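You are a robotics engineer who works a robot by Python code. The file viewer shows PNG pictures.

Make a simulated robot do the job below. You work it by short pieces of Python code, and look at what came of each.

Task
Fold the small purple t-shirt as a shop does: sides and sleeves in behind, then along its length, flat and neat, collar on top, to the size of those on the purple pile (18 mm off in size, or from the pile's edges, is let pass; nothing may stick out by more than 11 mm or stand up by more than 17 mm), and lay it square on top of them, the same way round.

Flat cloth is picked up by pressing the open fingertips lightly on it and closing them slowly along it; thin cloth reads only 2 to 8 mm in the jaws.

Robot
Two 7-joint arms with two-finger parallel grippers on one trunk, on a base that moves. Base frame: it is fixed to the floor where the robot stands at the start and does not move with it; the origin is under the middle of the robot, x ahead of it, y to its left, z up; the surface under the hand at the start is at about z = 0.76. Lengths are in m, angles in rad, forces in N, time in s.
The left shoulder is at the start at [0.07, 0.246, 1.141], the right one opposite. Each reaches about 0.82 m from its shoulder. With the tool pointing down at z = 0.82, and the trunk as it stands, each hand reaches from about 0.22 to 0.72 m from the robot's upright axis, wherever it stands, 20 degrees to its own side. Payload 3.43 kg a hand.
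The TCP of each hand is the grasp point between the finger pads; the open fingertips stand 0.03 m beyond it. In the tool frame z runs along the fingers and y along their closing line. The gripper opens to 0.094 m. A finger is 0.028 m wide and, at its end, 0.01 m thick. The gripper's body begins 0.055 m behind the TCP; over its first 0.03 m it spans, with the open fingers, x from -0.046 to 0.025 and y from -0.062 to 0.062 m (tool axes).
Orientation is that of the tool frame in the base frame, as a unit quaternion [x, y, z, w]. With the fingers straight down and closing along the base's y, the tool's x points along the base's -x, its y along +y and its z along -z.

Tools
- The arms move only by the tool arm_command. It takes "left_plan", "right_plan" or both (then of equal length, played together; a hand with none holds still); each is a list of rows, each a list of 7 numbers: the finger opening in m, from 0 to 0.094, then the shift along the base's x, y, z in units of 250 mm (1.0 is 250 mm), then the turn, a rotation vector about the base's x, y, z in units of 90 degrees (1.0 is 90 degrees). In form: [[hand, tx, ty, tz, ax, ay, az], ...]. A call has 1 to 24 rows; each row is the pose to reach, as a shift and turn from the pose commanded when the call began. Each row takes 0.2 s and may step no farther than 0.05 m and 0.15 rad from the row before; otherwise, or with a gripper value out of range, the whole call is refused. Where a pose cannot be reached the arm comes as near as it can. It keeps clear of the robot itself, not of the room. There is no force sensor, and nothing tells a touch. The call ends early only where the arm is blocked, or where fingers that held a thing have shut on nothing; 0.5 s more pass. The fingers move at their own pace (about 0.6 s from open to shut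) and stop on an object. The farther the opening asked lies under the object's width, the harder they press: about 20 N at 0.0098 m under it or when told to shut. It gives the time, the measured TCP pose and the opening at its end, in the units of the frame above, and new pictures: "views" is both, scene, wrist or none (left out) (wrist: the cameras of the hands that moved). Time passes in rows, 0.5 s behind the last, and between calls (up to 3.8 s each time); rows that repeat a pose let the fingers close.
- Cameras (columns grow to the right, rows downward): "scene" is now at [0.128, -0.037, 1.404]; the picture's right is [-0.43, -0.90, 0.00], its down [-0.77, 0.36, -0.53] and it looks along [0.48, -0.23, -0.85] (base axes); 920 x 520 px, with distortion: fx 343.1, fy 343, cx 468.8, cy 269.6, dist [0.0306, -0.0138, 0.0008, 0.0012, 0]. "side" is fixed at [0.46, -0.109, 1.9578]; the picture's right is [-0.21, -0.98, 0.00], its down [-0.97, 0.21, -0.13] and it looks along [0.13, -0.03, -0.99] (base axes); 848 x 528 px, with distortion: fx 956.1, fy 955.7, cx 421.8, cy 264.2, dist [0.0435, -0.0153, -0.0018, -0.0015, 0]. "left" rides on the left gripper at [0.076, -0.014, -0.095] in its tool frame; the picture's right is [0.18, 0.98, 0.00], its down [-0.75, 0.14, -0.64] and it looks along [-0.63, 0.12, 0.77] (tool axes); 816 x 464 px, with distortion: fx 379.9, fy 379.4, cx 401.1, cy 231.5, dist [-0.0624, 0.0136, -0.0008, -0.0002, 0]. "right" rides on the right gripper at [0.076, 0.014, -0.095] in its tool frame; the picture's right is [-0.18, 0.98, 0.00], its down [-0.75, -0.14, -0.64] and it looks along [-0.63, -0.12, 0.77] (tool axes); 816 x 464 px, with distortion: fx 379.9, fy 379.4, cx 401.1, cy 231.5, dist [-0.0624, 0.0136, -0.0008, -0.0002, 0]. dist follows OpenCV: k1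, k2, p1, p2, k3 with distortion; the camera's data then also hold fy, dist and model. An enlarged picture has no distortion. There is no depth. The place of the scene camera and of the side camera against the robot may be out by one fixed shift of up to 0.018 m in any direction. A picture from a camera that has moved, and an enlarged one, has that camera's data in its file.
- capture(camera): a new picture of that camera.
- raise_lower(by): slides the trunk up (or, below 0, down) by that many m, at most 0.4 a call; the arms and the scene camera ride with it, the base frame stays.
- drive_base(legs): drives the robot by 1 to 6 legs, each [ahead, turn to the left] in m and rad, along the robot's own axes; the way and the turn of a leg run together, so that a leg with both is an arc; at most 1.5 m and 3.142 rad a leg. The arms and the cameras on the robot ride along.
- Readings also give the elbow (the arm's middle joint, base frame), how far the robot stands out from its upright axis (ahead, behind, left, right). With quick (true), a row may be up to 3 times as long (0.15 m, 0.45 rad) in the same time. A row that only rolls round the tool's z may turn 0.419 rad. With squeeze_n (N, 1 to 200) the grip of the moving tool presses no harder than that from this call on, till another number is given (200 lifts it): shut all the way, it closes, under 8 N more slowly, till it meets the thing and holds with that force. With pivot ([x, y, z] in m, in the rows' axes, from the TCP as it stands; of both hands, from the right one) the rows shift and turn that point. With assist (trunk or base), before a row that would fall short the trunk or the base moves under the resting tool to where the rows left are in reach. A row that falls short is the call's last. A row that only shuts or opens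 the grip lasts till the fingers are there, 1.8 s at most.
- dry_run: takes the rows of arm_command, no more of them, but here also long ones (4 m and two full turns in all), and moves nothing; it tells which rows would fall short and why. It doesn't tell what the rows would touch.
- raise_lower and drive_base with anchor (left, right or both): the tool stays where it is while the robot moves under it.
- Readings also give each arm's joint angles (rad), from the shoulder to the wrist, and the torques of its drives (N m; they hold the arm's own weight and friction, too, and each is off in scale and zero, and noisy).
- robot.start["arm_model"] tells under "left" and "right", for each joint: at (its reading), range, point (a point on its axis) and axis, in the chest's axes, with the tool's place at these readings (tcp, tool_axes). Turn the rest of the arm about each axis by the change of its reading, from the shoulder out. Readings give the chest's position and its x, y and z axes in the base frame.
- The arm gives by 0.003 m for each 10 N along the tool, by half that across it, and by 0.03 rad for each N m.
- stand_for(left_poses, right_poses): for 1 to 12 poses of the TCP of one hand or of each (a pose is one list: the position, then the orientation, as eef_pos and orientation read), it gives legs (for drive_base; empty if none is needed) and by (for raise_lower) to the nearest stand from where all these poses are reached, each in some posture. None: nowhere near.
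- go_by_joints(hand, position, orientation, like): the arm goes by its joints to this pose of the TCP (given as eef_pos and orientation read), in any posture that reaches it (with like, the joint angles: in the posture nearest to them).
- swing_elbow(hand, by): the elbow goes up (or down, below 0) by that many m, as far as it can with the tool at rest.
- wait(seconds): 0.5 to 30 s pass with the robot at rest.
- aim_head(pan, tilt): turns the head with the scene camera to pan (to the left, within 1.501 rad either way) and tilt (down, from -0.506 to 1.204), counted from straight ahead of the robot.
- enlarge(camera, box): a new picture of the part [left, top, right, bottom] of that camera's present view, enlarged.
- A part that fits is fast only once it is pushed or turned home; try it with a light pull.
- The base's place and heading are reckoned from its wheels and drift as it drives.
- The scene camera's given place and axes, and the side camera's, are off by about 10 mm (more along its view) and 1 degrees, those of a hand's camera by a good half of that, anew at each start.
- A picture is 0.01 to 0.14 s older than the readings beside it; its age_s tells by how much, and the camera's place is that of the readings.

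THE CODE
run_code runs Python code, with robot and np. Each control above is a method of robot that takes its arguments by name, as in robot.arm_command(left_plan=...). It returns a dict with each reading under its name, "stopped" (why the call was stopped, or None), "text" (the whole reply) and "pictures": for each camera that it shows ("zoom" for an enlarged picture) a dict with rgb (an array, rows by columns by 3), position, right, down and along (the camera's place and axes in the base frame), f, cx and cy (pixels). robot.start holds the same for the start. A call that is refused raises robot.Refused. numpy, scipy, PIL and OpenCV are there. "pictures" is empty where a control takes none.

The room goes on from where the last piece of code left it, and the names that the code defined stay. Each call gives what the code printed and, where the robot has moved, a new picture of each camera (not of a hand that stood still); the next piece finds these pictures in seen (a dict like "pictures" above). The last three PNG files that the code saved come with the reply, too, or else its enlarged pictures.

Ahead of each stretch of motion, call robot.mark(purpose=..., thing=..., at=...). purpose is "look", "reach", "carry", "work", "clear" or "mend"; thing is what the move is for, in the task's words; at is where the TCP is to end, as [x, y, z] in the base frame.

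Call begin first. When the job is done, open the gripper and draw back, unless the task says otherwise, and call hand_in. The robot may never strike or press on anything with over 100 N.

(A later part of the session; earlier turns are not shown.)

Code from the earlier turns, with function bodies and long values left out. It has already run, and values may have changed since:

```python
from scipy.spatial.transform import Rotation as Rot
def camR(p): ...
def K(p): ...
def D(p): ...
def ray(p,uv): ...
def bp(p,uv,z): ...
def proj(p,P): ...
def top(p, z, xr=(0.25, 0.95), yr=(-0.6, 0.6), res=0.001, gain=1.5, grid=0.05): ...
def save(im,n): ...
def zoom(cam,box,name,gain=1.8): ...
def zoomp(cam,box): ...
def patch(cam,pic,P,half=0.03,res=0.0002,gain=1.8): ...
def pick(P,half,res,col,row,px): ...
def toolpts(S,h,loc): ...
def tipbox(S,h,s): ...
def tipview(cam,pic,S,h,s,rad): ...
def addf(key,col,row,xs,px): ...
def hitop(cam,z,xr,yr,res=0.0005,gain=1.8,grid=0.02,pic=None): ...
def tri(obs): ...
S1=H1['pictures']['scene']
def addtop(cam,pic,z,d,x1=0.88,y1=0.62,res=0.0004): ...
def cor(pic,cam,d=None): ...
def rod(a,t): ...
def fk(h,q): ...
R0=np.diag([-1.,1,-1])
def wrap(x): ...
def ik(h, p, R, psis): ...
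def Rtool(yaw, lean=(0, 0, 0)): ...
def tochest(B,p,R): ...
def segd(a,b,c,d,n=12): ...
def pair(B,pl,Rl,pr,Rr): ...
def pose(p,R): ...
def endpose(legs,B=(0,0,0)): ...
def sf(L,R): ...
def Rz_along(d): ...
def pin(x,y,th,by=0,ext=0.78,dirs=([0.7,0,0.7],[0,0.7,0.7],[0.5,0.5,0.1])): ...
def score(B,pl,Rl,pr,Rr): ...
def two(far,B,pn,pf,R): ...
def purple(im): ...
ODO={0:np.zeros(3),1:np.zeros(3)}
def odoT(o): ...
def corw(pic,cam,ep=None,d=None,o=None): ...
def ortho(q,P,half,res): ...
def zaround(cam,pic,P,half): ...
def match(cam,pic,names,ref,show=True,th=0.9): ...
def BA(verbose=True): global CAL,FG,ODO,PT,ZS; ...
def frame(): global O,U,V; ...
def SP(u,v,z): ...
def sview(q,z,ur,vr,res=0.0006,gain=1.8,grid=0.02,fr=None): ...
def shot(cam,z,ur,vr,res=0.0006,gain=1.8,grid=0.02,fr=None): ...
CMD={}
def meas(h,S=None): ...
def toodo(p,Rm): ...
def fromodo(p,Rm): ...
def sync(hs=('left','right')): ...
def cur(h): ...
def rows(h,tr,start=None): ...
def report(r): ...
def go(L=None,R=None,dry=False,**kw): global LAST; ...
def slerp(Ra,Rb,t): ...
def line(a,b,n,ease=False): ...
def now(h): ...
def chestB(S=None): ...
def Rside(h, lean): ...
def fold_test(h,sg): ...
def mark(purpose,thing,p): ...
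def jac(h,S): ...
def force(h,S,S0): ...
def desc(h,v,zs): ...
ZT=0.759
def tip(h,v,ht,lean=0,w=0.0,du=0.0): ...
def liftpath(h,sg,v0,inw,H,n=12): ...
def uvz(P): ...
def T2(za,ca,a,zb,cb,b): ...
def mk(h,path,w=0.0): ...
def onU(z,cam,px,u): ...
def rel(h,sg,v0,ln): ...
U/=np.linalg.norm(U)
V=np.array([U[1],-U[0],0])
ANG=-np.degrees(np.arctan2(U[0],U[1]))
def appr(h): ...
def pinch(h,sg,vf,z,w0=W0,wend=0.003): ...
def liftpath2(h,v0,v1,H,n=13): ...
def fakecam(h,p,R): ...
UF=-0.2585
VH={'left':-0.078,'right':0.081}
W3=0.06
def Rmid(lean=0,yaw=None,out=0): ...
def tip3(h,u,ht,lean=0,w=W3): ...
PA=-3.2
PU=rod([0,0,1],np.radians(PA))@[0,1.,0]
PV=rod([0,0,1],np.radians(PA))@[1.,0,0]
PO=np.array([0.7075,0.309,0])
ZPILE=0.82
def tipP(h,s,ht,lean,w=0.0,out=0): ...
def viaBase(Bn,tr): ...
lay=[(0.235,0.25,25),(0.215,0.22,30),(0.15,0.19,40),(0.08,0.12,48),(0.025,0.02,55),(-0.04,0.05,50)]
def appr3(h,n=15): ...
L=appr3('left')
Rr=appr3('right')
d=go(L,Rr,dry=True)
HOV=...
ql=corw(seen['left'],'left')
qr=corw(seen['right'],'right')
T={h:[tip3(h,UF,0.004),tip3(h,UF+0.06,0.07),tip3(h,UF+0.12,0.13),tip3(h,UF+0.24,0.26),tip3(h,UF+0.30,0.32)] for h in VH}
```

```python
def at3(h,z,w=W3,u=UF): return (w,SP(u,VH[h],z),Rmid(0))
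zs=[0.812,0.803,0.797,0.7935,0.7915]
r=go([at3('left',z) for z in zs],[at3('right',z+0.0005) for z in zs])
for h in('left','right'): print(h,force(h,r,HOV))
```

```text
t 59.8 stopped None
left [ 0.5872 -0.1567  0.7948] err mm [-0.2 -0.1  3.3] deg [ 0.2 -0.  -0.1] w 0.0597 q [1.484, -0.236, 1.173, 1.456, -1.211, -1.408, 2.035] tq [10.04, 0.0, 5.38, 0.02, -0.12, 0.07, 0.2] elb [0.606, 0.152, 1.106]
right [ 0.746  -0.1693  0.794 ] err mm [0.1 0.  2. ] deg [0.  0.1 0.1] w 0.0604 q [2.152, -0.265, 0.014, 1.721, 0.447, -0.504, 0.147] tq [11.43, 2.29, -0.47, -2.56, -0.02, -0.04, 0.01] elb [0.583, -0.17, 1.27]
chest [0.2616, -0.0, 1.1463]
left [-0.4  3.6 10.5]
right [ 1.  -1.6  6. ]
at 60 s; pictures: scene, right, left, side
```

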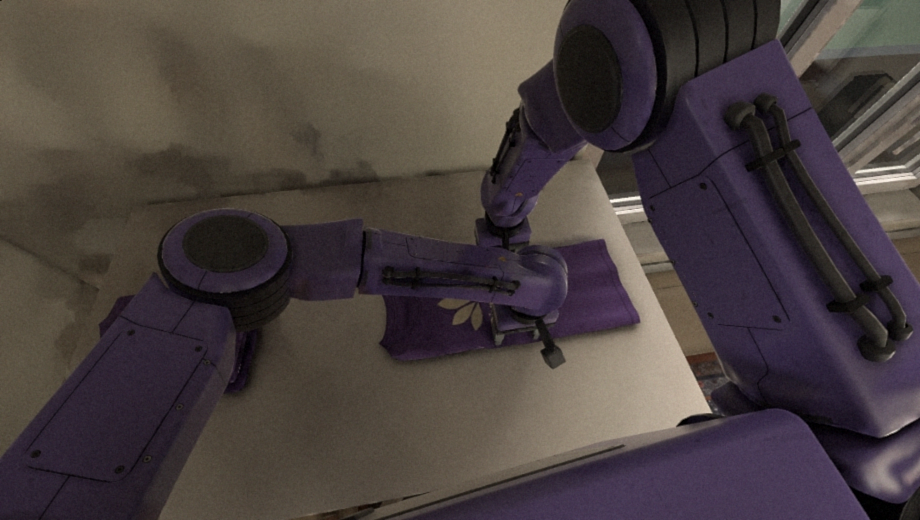

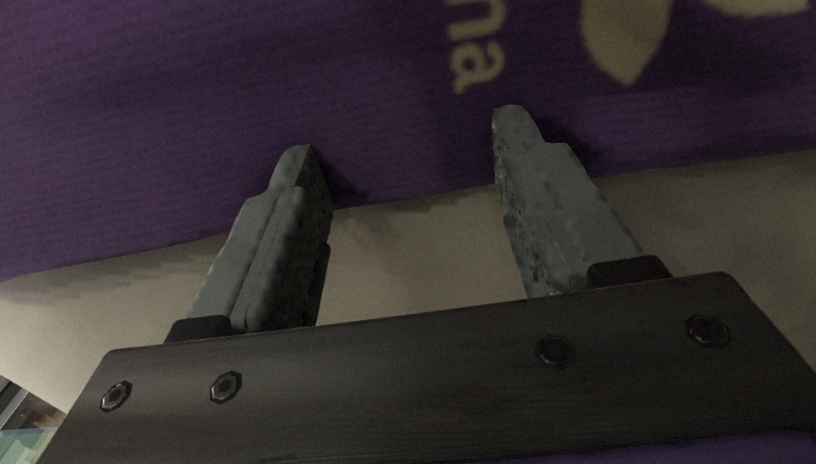

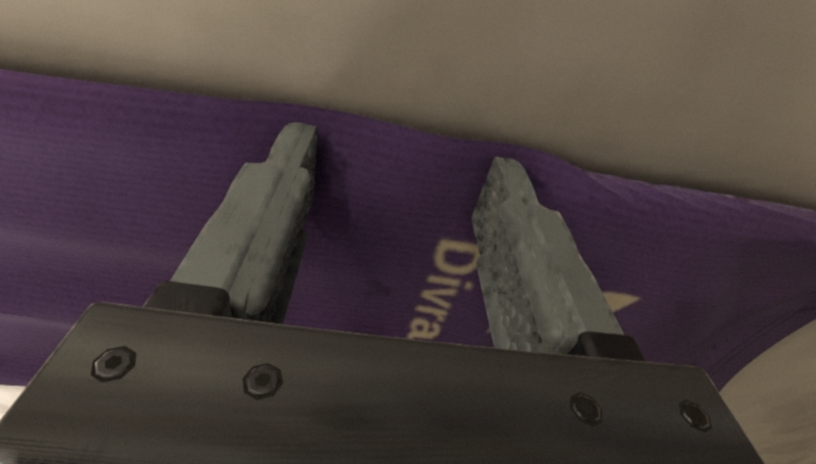

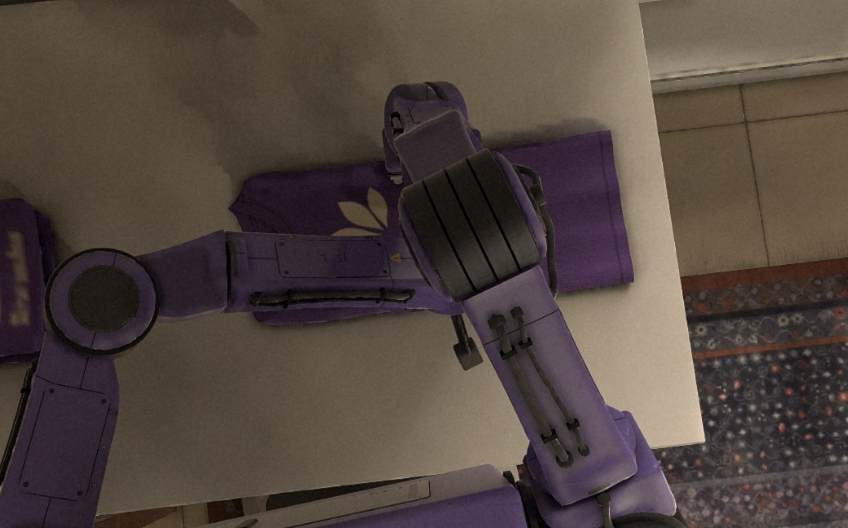

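```python
ws=[0.054,0.048,0.042,0.036,0.030,0.024,0.018,0.012,0.0]
mark('work',"pinch the t-shirt across its middle",at3('right',0.7915)[1])
r=go([at3('left',0.7915,w) for w in ws],[at3('right',0.7912,w) for w in ws])
zoom('left',[270,50,550,210],'z1.png',2.5);zoom('right',[260,20,560,220],'z2.png',2.8)
save(shot('side',0.768,(-0.54,0.04),(-0.15,0.15),0.0006,2.2),'s1.png')
```

```text
t 67.7 stopped None
left [ 0.5872 -0.1563  0.795 ] err mm [-0.2  0.3  3.5] deg [-0.3 -0.1 -0.3] w 0.0087 q [1.487, -0.23, 1.171, 1.464, -1.218, -1.396, 2.032] tq [10.85, 0.39, 6.04, 0.08, -0.18, 0.07, 0.23] elb [0.606, 0.153, 1.107]
right [ 0.7458 -0.1683  0.7939] err mm [-0.1  1.   2.7] deg [ 0.1 -0.  -0.1] w 0.0085 q [2.154, -0.264, 0.017, 1.723, 0.447, -0.503, 0.152] tq [11.17, 1.9, -0.53, -2.12, 0.05, -0.11, -0.02] elb [0.583, -0.17, 1.27]
chest [0.2614, 0.0001, 1.1459]
at 68 s; pictures: scene, right, left, side, z1.png, z2.png, s1.png
```

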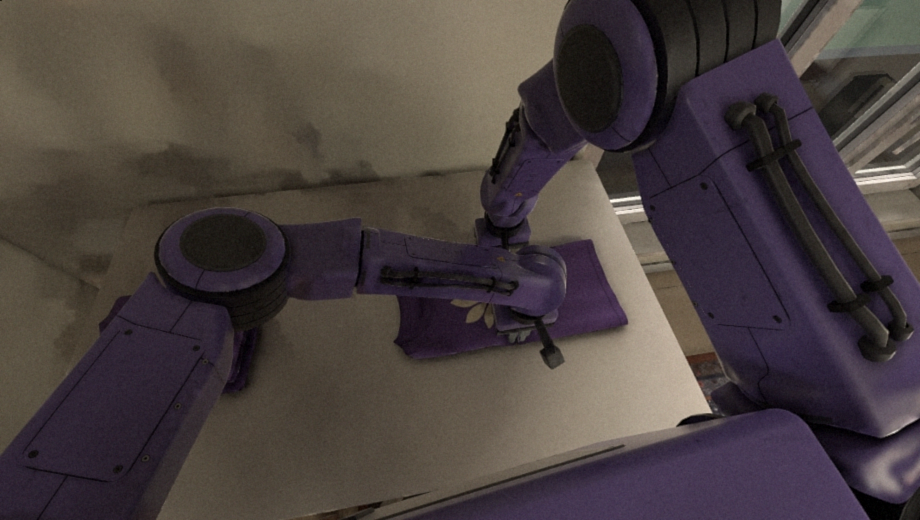

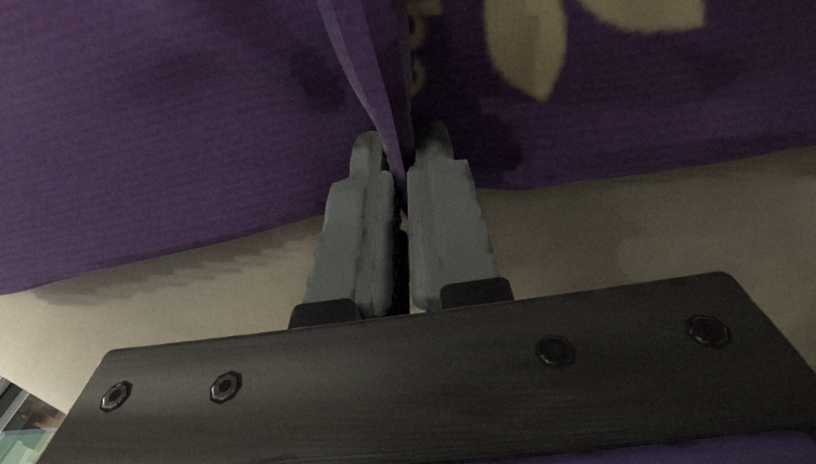

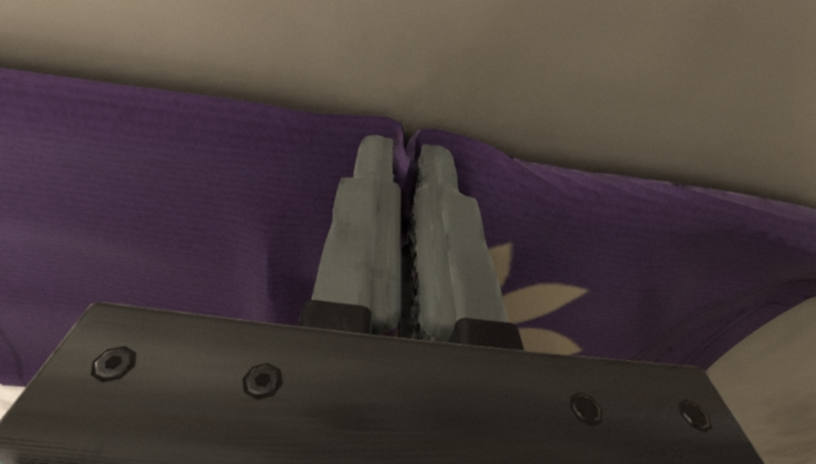

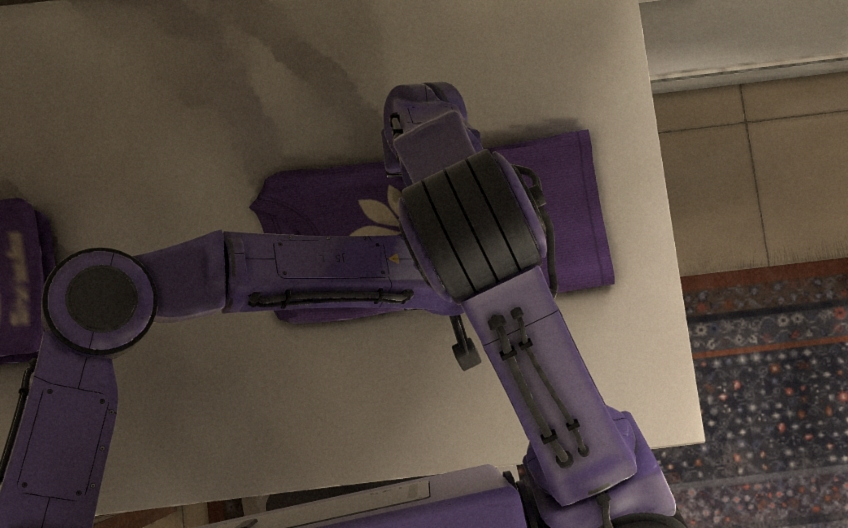

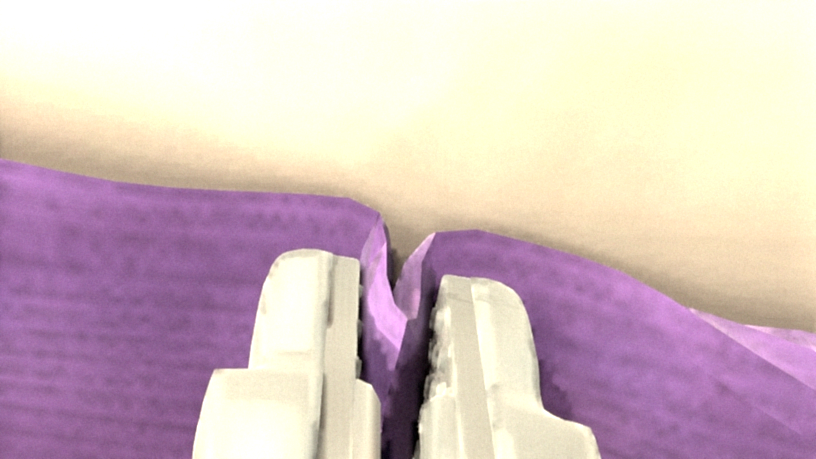

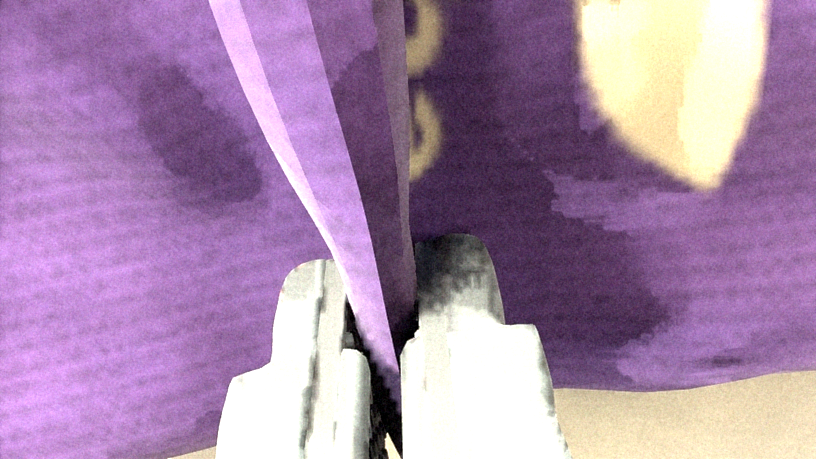

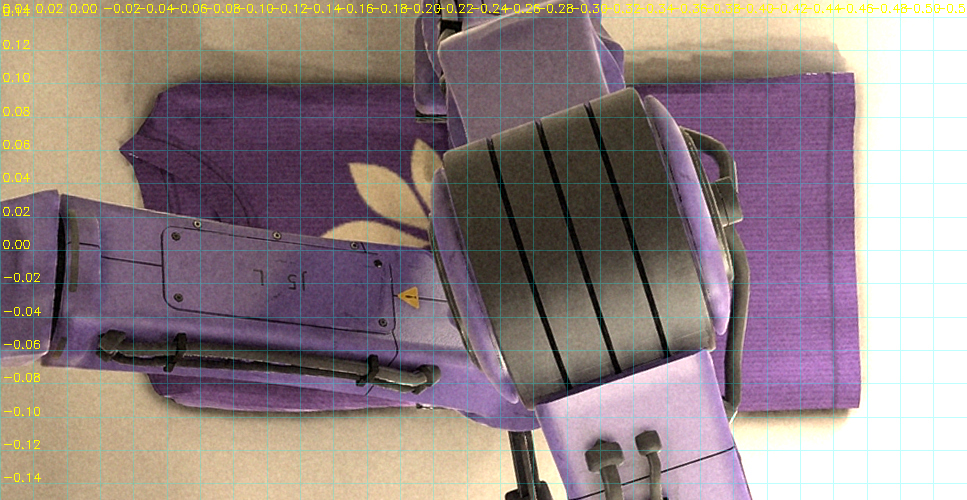

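```python
def lift3(h,n=18,H=0.315,du=0.16):
    out=[]
    for i in range(1,n+1):
        t=i/n;e=0.35*t+0.65*(3*t*t-2*t**3)
        out.append(tip3(h,UF+du*e**1.4,0.005+(H-0.005)*e,0,0.0))
    return out
L=lift3('left');Rr=lift3('right')
d=go(L,Rr,dry=True)
Bn=(0.322,0.06,44)
d2=go(L[1::2]+viaBase(Bn,[tipP('left',*a) for a in lay]),Rr[1::2]+viaBase(Bn,[tipP('right',*a) for a in lay]),dry=True)
if 'every row' in d['text'] and 'every row' in d2['text']:
    mark('work',"fold the t-shirt along its length",Rr[-1][1])
    r=go(L,Rr)
```

```text
dry: every row is in reach
dry: every row is in reach
t 71.7 stopped None
left [0.601  0.0037 1.1037] err mm [0.7 0.8 0.1] deg [-0.3  0.  -0.2] w 0.0086 q [2.098, 0.421, 1.548, 1.988, -0.452, -1.881, 2.072] tq [12.62, 3.44, 7.33, -3.98, 0.02, -0.12, 0.22] elb [0.571, 0.337, 1.28]
right [ 0.7589 -0.0091  1.1021] err mm [ 0.1  0.7 -1.5] deg [-0.1  0.  -0.1] w 0.0085 q [2.66, -0.176, 0.511, 1.436, 0.309, -1.426, 1.059] tq [13.4, 6.09, 1.12, -7.36, 0.14, -0.16, 0.0] elb [0.487, -0.182, 1.38]
chest [0.263, -0.0004, 1.1463]
at 72 s; pictures: scene, right, left, side
```

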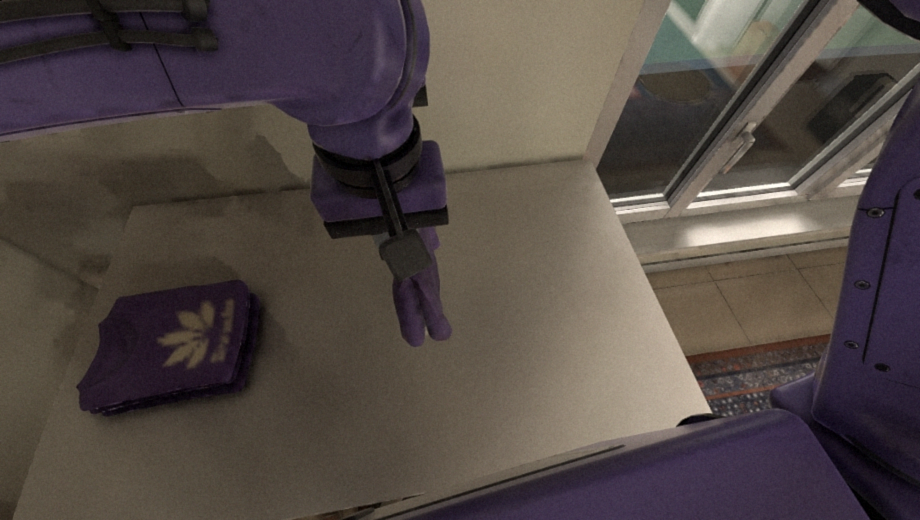

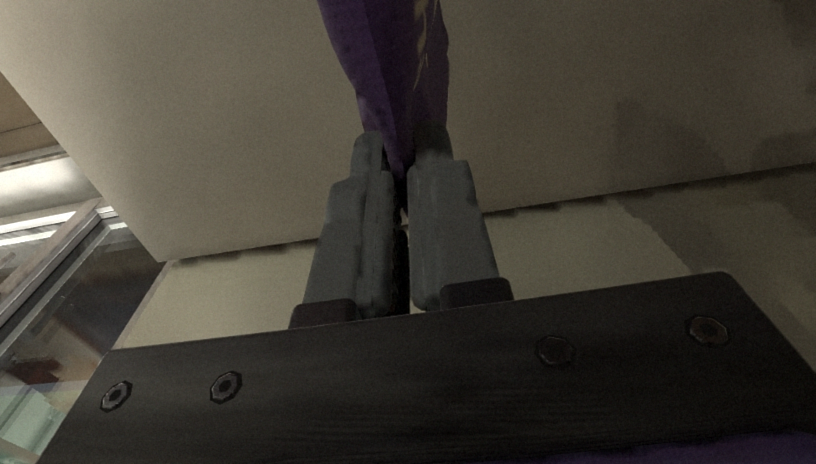

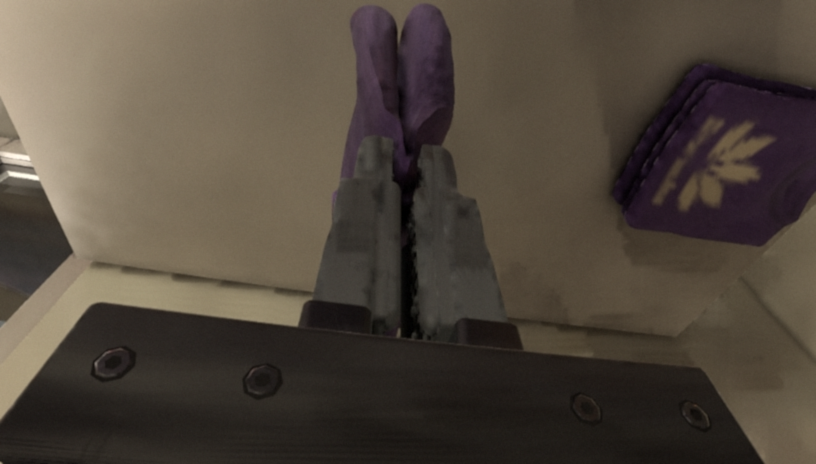

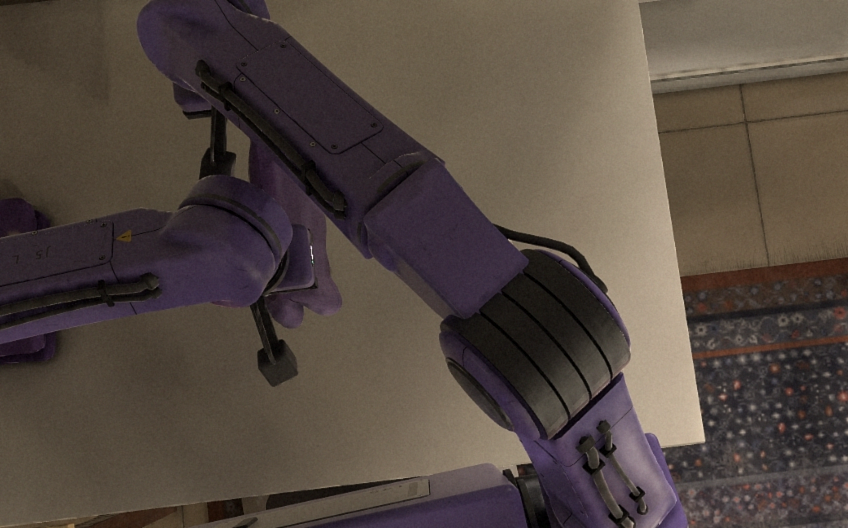

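```python
za=zoom('left',[280,0,520,160],'z1.png',2.5);zb=zoom('scene',[350,260,500,360],'z2.png',2.5);zc=zoom('side',[200,110,420,350],'z3.png',2.5)
```

```text
at 72 s; pictures: z1.png, z2.png, z3.png
```

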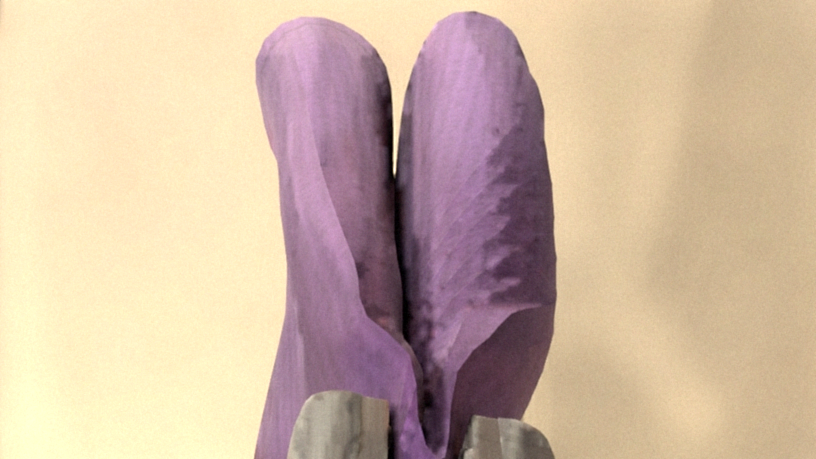

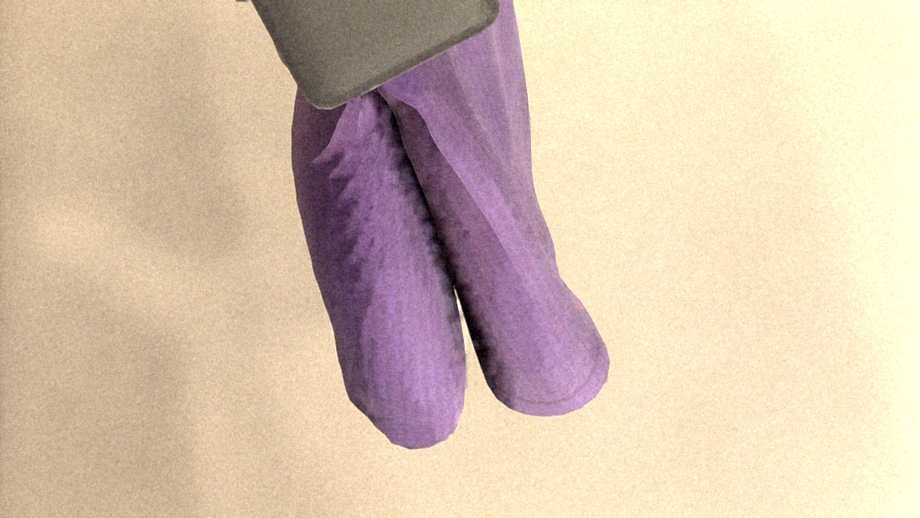

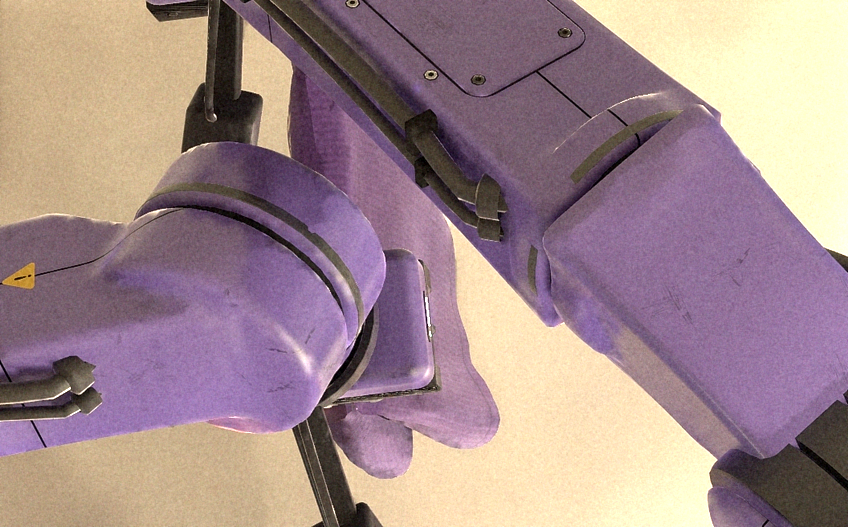

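```python
for n,a,b,c in(('hem',(318,17),(555,415),(465,447)),('collar half',(470,12),(415,448),(382,478))):
    X,e=tri([(corw(za,'left'),a),(corw(zb,'scene'),b),(corw(zc,'side'),c)]);print(n,uvz(X),e)
print('hands',uvz(meas('left')[0]),uvz(meas('right')[0]))
print(uvz(bp(corw(za,'left'),[(257,70),(392,90),(402,100),(543,110)],ZT+0.11)))
```

```text
hem [[-0.1257 -0.0965  0.1   ]] [np.float64(0.002), np.float64(0.0013), np.float64(0.0013)]
collar half [[-0.0854 -0.1089  0.127 ]] [np.float64(0.0036), np.float64(0.0015), np.float64(0.0023)]
hands [[-0.0976 -0.0774  0.3447]] [[-0.0978  0.081   0.3431]]
[[-0.1419 -0.0823  0.11  ]
 [-0.1049 -0.0842  0.11  ]
 [-0.1018 -0.0822  0.11  ]
 [-0.0628 -0.0869  0.11  ]]
at 72 s; pictures: none, as the robot has not moved
```

```python
mark('carry',"the folded t-shirt, to the purple pile",[0.69,0.40,1.10])
r=robot.drive_base(legs=[[0.0,0.70],[0.086,0.07]]);print(r['text']);LAST=r
ODO[2]=ODO[1].copy();EP=2
```

```text
time_s: 75.7
left_eef_pos: [0.5647, 0.2983, 1.1042]
left_orientation: [-0.345, 0.938, -0.001, 0.0]
left_width: 0.0082
left_joint angles: [2.103, 0.419, 1.543, 1.986, -0.449, -1.88, 2.077]
left_joint torques: [12.25, 2.73, 7.05, -3.51, -0.14, -0.01, 0.31]
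left_elbow: [0.308, 0.515, 1.281]
right_eef_pos: [0.6863, 0.4011, 1.1028]
right_orientation: [-0.345, 0.938, 0.001, 0.0]
right_width: 0.0083
right_joint angles: [2.656, -0.175, 0.511, 1.433, 0.309, -1.428, 1.052]
right_joint torques: [13.16, 6.96, 0.8, -7.03, -0.05, 0.0, -0.12]
right_elbow: [0.614, 0.088, 1.379]
trunk travel left (down, up): [-0.721, 0.119]
robot x, y, heading: [0.3247, 0.0596, 0.784]
stands out: [0.56, 0.27, 0.39, 0.31]
chest position: [0.3254, 0.0573, 1.1463]
chest axes: [[0.7092, 0.705, 0.0014], [-0.705, 0.7092, 0.0003], [-0.0008, -0.0012, 1.0]]
head pan, tilt: [-0.25, 1.051]
at 76 s; pictures: scene, right, left, side
```

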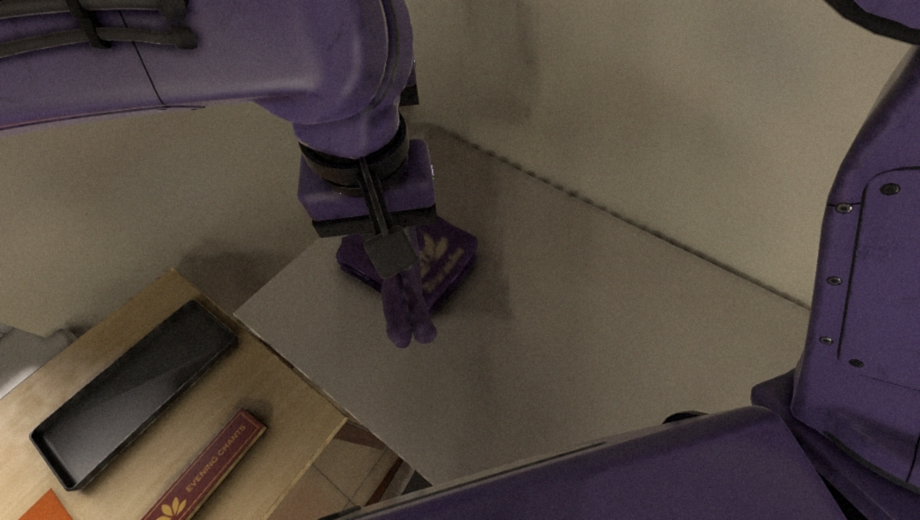

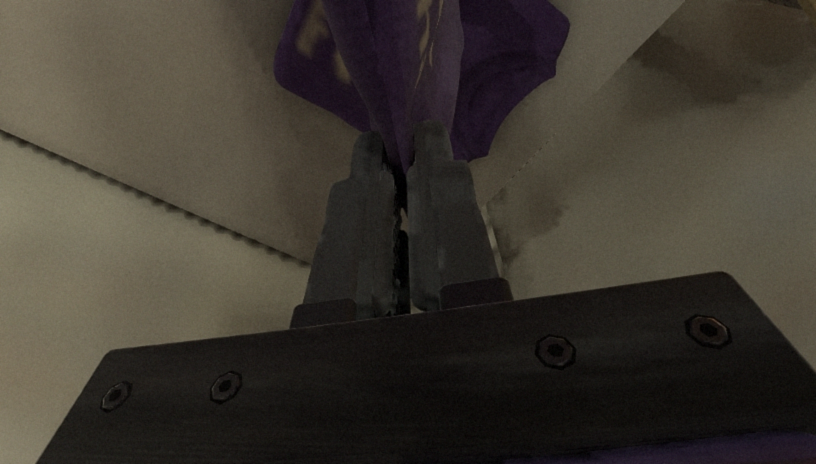

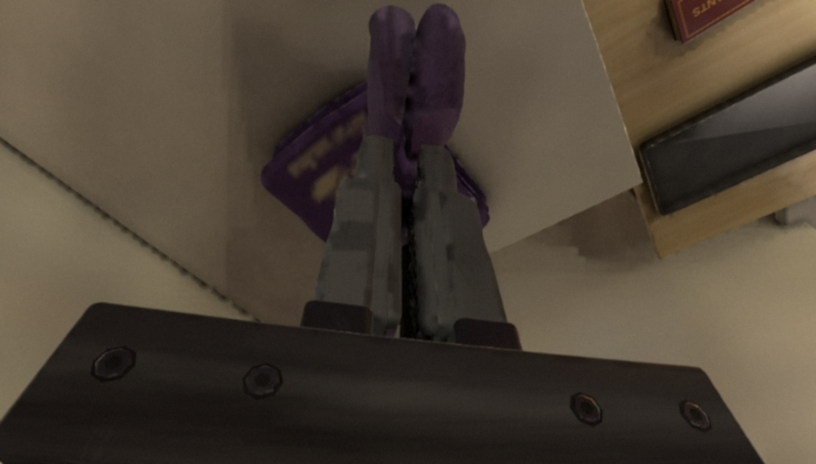

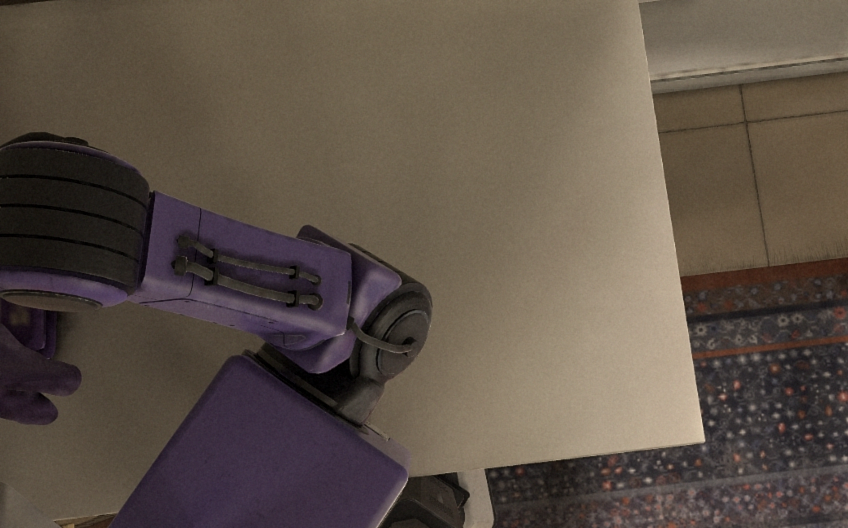

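```python
c=robot.capture(camera='left');print(c.keys());print(c['text'])
WF=(np.zeros(3),np.array([0,1.,0]),np.array([1.,0,0]))
ims=[shot(cam,0.817,(0.28,0.58),(0.57,0.85),0.0006,3.0,fr=WF) for cam in('left','right','scene')]
save(np.hstack(ims),'s1.png')
ims=[shot(cam,ZT,(0.58,0.70),(0.38,0.50),0.0004,2.2,0.01,fr=WF) for cam in('left','scene')]
ims.append(sview(corw(S1,'scene',0),ZT,(0.58,0.70),(0.38,0.50),0.0004,2.2,0.01,fr=WF))
save(np.hstack(ims),'s2.png')
```

```text
dict_keys(['stopped', 'text', 'taken', 'pictures'])
taken
at 78 s; pictures: s1.png, s2.png
```

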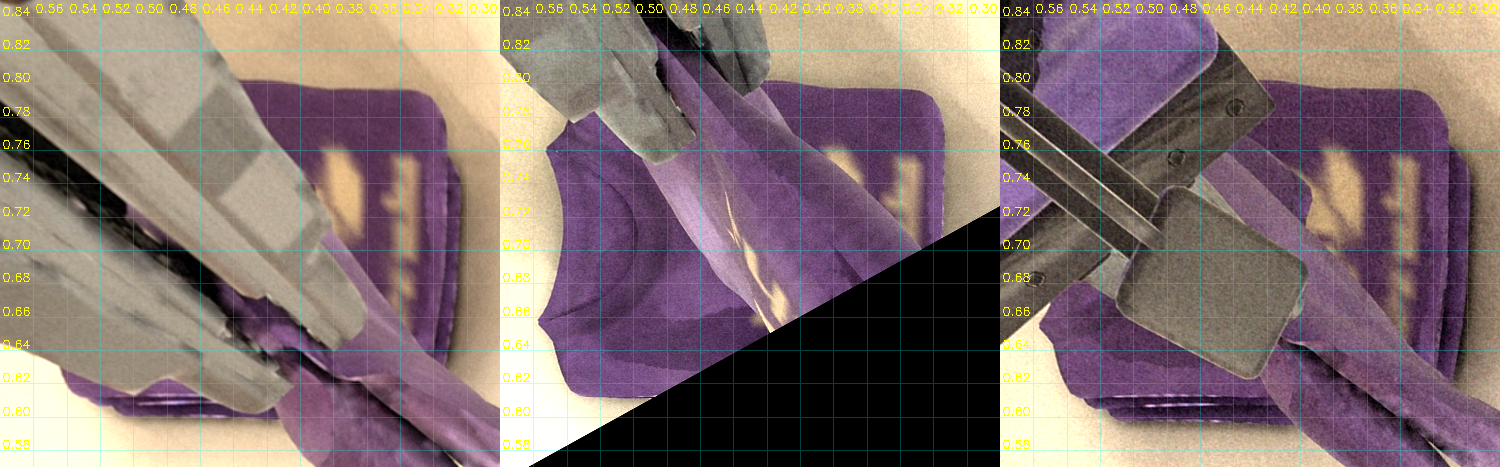

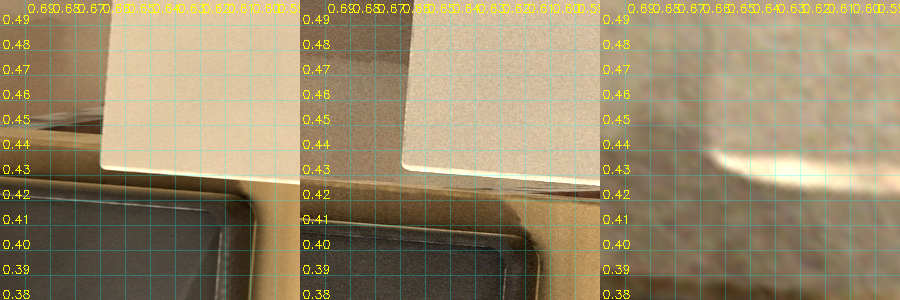

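```python
ODO[2]=ODO[1]+np.array([0.0045,-0.004,0])
PA=-3.0;PU=rod([0,0,1],np.radians(PA))@[0,1.,0];PV=rod([0,0,1],np.radians(PA))@[1.,0,0];PO=np.array([0.7045,0.308,0])
# commanded poses after the drive: the old ones carried along with the chest
Rc=rod([0,0,1],LAST['robot x, y, heading'][2]-0.001)
for h,off in(('left',[0.0007,0.0008,0.0001]),('right',[0.0001,0.0007,-0.0015])):
    CMD[h]=(np.array(LAST[h+'_eef_pos'])-Rc@off,rod([0,0,1],np.radians(ANG)+LAST['robot x, y, heading'][2]-0.001+0.0002)@R0)
    print(h,np.degrees(Rot.from_matrix(Rot.from_quat(LAST[h+'_orientation']).as_matrix()@CMD[h][1].T).as_rotvec()).round(2))
def pairpose(c,yaw,lean,w=0.0,half=0.0795):
    R=Rmid(lean,yaw);Vv=rod([0,0,1],np.radians(yaw))@[1.,0,0]
    return {h:(w,np.array(c)+sg*half*Vv-0.0296*R[:,2],R) for h,sg in(('left',-1),('right',1))}
c0=(cur('left')[0]+cur('right')[0])/2-[0,0,0.0296];dv=cur('right')[0]-cur('left')[0];y0=np.degrees(np.arctan2(dv[1],dv[0]));print(c0,y0,np.linalg.norm(dv))
def cP(s,ht,dv=0): return PO+s*PU+dv*PV+[0,0,ZPILE+ht]
c1=cP(0.262,0.238);n=18;tr=[]
for i in range(1,n+1):
    t=i/n;e=0.2*t+0.8*(3*t*t-2*t**3)
    c=c0+(c1-c0)*e;c[2]=c0[2]+(c1[2]-c0[2])*e**3
    tr.append(pairpose(c,y0+(PA-y0)*e,36*e))
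layp=[(0.255,0.205,38),(0.235,0.188,40),(0.17,0.172,45),(0.10,0.125,50),(0.05,0.06,55),(0.022,0.018,58),(-0.04,0.04,55)]
tl=[pairpose(cP(s_,h_),PA,l_) for s_,h_,l_ in layp]
S_=lambda tr,h:[t[h] for t in tr]
d=go(S_(tr,'left'),S_(tr,'right'),dry=True)
d2=go(S_(tr[1::2]+tl,'left'),S_(tr[1::2]+tl,'right'),dry=True)
if 'every row' in d['text'] and 'every row' in d2['text']:
    mark('carry',"the folded t-shirt, onto the purple pile",tr[-1]['right'][1])
    r=go(S_(tr,'left'),S_(tr,'right'))
```

```text
left [-0.11 -0.04  0.12]
right [0.11 0.04 0.12]
[0.62859181 0.34596787 1.0746    ] 40.25259919137013 0.15982075839648716
dry: every row is in reach
dry: every row is in reach
t 83.0 stopped None
left [0.6386 0.559  1.081 ] err mm [ 0.7  2.6 -0.9] deg [-0.1 -0.1  0.2] w 0.0079 q [1.749, 0.496, 1.602, 1.651, -1.147, -2.347, 1.089] tq [16.4, 1.56, 8.38, -0.82, -0.62, -0.61, 0.21] elb [0.311, 0.548, 1.191]
right [0.7966 0.5489 1.08  ] err mm [-0.1  0.8 -1.9] deg [-0.1 -0.2  0.3] w 0.008 q [2.316, -0.199, 0.326, 1.073, 0.401, -0.763, 1.236] tq [17.74, 5.12, 1.14, -7.61, 0.26, 0.59, -0.01] elb [0.663, 0.14, 1.312]
chest [0.3264, 0.0586, 1.1468]
at 83 s; pictures: scene, right, left, side
```

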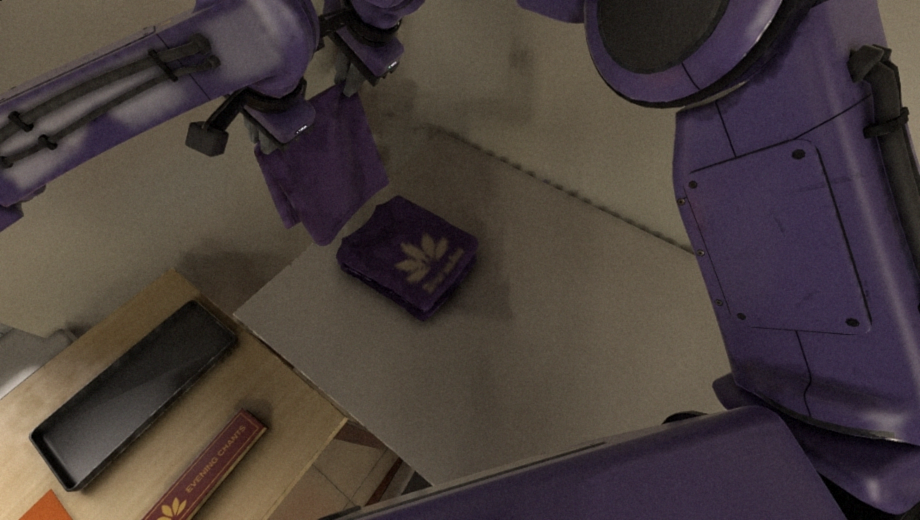

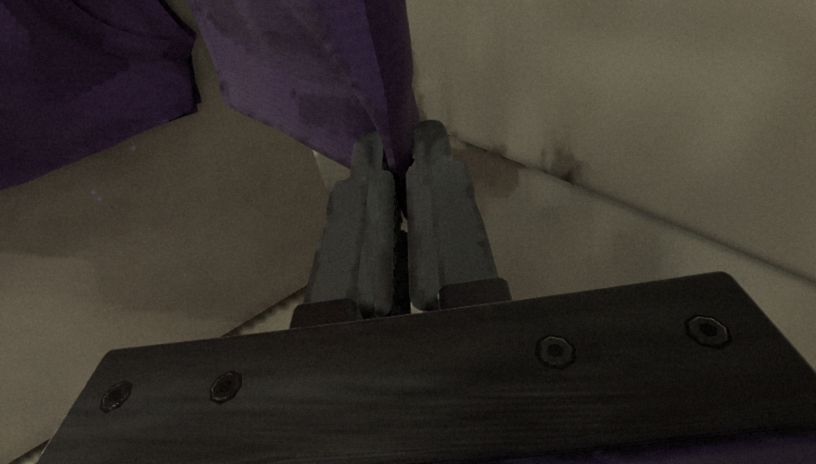

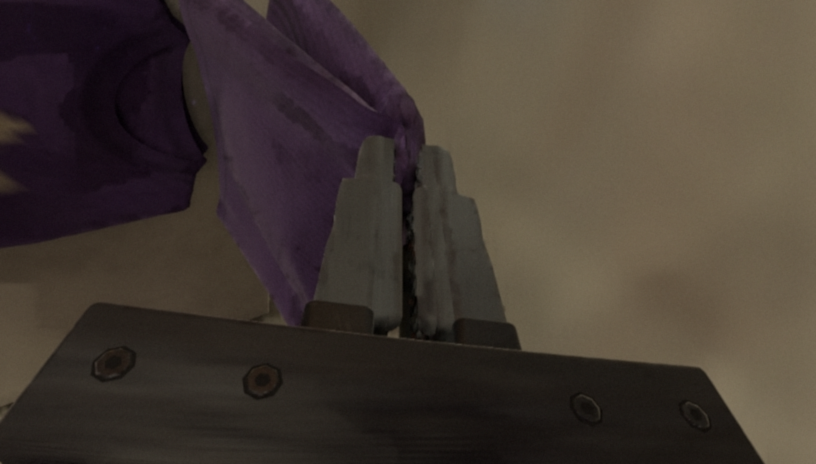

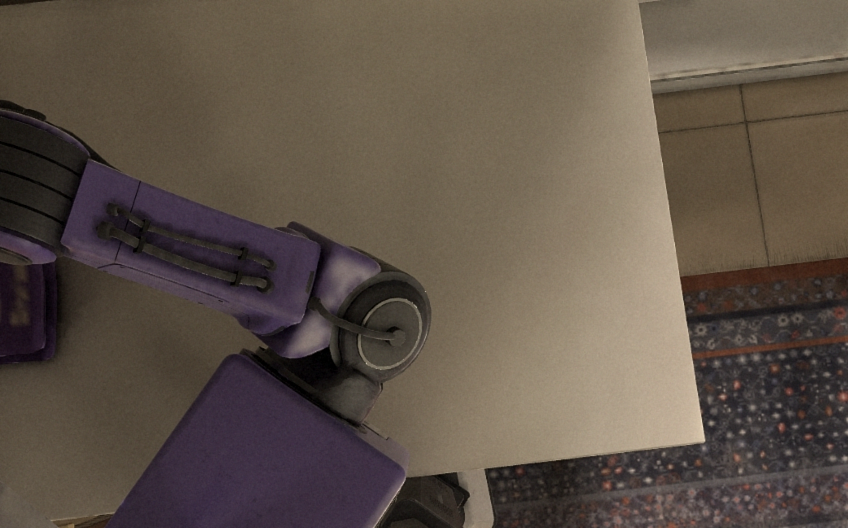

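```python
za=zoom('scene',[240,130,490,330],'z1.png',3.0);zb=zoom('left',[100,0,500,260],'z2.png',3.2);zc=zoom('right',[100,0,450,200],'z3.png',3.2)
def svh(P): P=np.array(P).reshape(-1,3);return np.c_[(P-PO)@PU,(P-PO)@PV,P[:,2]-ZPILE].round(4)
```

```text
at 84 s; pictures: z1.png, z2.png, z3.png
```

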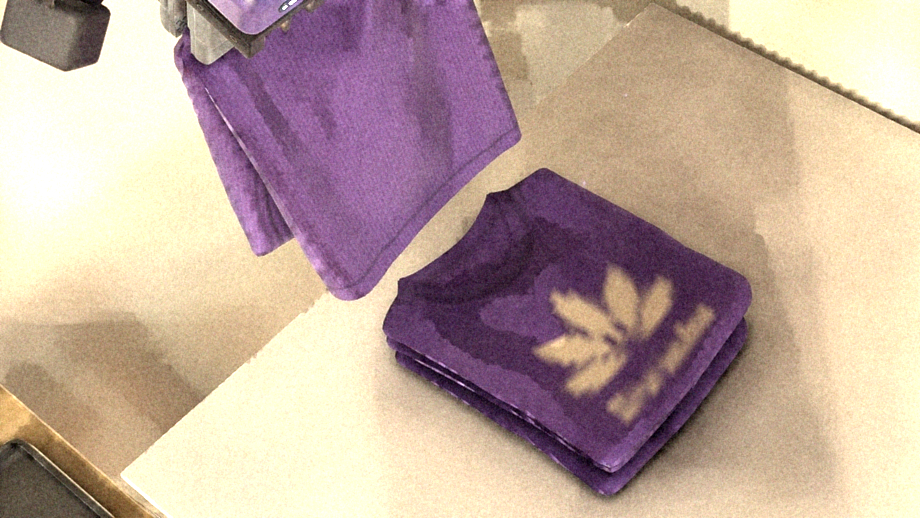

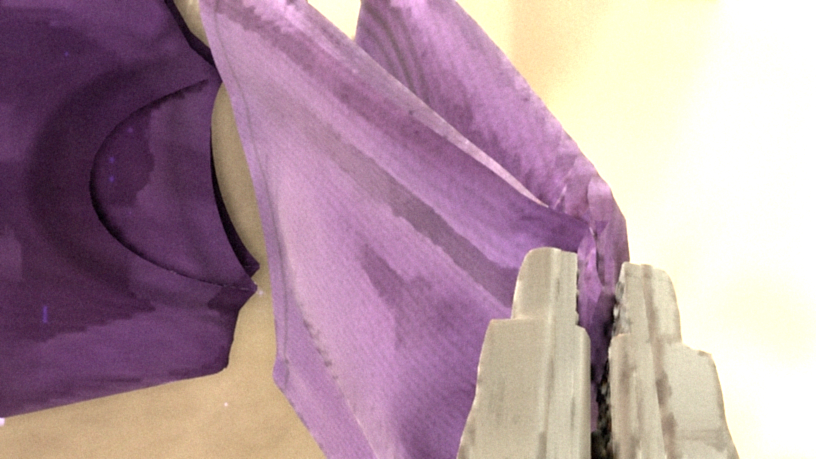

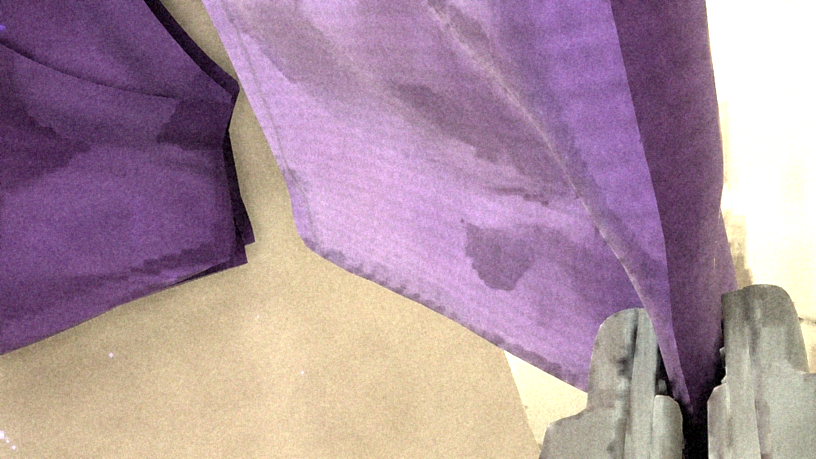

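```python
A,Bq,Cq=corw(za,'scene'),corw(zb,'left'),corw(zc,'right')
X,e=tri([(A,(521,135)),(Bq,(274,378)),(Cq,(303,243))]);print('hem far',svh(X),e);zh=X[2]
X,e=tri([(A,(543,168)),(Bq,(228,371))]);print('pile far shoulder',svh(X),e)
X,e=tri([(A,(489,194)),(Bq,(256,289)),(Cq,(233,98))]);print('pile far collar tip',svh(X),e)
X,e=tri([(A,(399,280)),(Bq,(221,80))]);print('pile near collar tip',svh(X),e)
print('hem line',svh(bp(A,[(325,288),(335,297),(350,300),(375,283),(410,238),(460,190),(500,155),(521,135)],zh)))
print('collar half corner',svh(bp(A,[(252,250),(262,256),(290,241)],zh+0.028)))
print('pile outline',svh(bp(A,[(384,328),(500,402),(610,468),(690,375),(751,292),(735,268),(640,215),(543,168)],0.816)))
print('tips',[svh(meas(h)[0]+0.0296*meas(h)[1][:,2]) for h in VH])
```

```text
hem far [[0.2452 0.0953 0.0163]] [np.float64(0.0033), np.float64(0.0028), np.float64(0.0012)]
pile far shoulder [[ 0.2274  0.0985 -0.0093]] [np.float64(0.0013), np.float64(0.0013)]
pile far collar tip [[ 0.249   0.0517 -0.0128]] [np.float64(0.0007), np.float64(0.0009), np.float64(0.0007)]
pile near collar tip [[ 0.2485 -0.0538 -0.0127]] [np.float64(0.001), np.float64(0.001)]
hem line [[ 0.267  -0.1007  0.0163]
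 [ 0.255  -0.1023  0.0163]
 [ 0.2439 -0.098   0.0163]
 [ 0.2396 -0.0767  0.0163]
 [ 0.2475 -0.0312  0.0163]
 [ 0.2482  0.0264  0.0163]
 [ 0.2464  0.0726  0.0163]
 [ 0.2465  0.0993  0.0163]]
collar half corner [[ 0.3121 -0.1143  0.0443]
 [ 0.3021 -0.1139  0.0443]
 [ 0.2957 -0.0933  0.0443]]
pile outline [[ 0.2203 -0.0962 -0.004 ]
 [ 0.1071 -0.0954 -0.004 ]
 [ 0.0106 -0.0922 -0.004 ]
 [ 0.0066 -0.001  -0.004 ]
 [ 0.0093  0.0859 -0.004 ]
 [ 0.0321  0.098  -0.004 ]
 [ 0.1254  0.0989 -0.004 ]
 [ 0.2228  0.0938 -0.004 ]]
tips [array([[ 0.2645, -0.079 ,  0.237 ]]), array([[0.2628, 0.0794, 0.236 ]])]
at 84 s; pictures: none, as the robot has not moved
```

```python
DV=0.002
lA=[(0.260,0.224,37),(0.253,0.209,38),(0.241,0.199,39),(0.221,0.193,41),(0.196,0.187,43),(0.169,0.177,45),(0.141,0.161,47),(0.114,0.140,49),(0.090,0.116,51),(0.072,0.094,53),(0.060,0.078,54)]
lB=[(0.050,0.063,55),(0.040,0.046,57),(0.031,0.030,58),(0.026,0.020,58),(0.024,0.016,58)]
mkp=lambda l,dv=DV,w=0.0:[pairpose(cP(s_,h_,dv),PA,l_,w) for s_,h_,l_ in l]
tA,tB=mkp(lA),mkp(lB)
d=go(S_(tA+tB,'left'),S_(tA+tB,'right'),dry=True)
if 'every row' in d['text']:
    mark('carry',"the folded t-shirt, onto the purple pile",tB[-1]['right'][1])
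    r=go(S_(tA,'left'),S_(tA,'right'))
    za=zoom('scene',[280,140,530,340],'z1.png',3.0)
```

```text
dry: every row is in reach
t 86.6 stopped None
left [0.6296 0.3504 0.9144] err mm [ 0.7  2.3 -1. ] deg [-0.3  0.1  0.1] w 0.0078 q [1.758, -0.115, 1.114, 1.775, -1.04, -2.405, 1.953] tq [12.57, 3.26, 7.29, -0.72, -0.52, -0.75, 0.16] elb [0.444, 0.439, 1.18]
right [0.7878 0.3403 0.9139] err mm [ 0.1  0.6 -1.5] deg [-0.1 -0.2  0.1] w 0.0079 q [2.162, 0.744, 0.511, 2.105, -0.241, 0.339, 0.396] tq [12.74, -1.43, 6.47, -1.51, -0.09, 0.17, 0.04] elb [0.822, -0.058, 1.244]
chest [0.3264, 0.0587, 1.1456]
at 87 s; pictures: scene, right, left, side, z1.png
```

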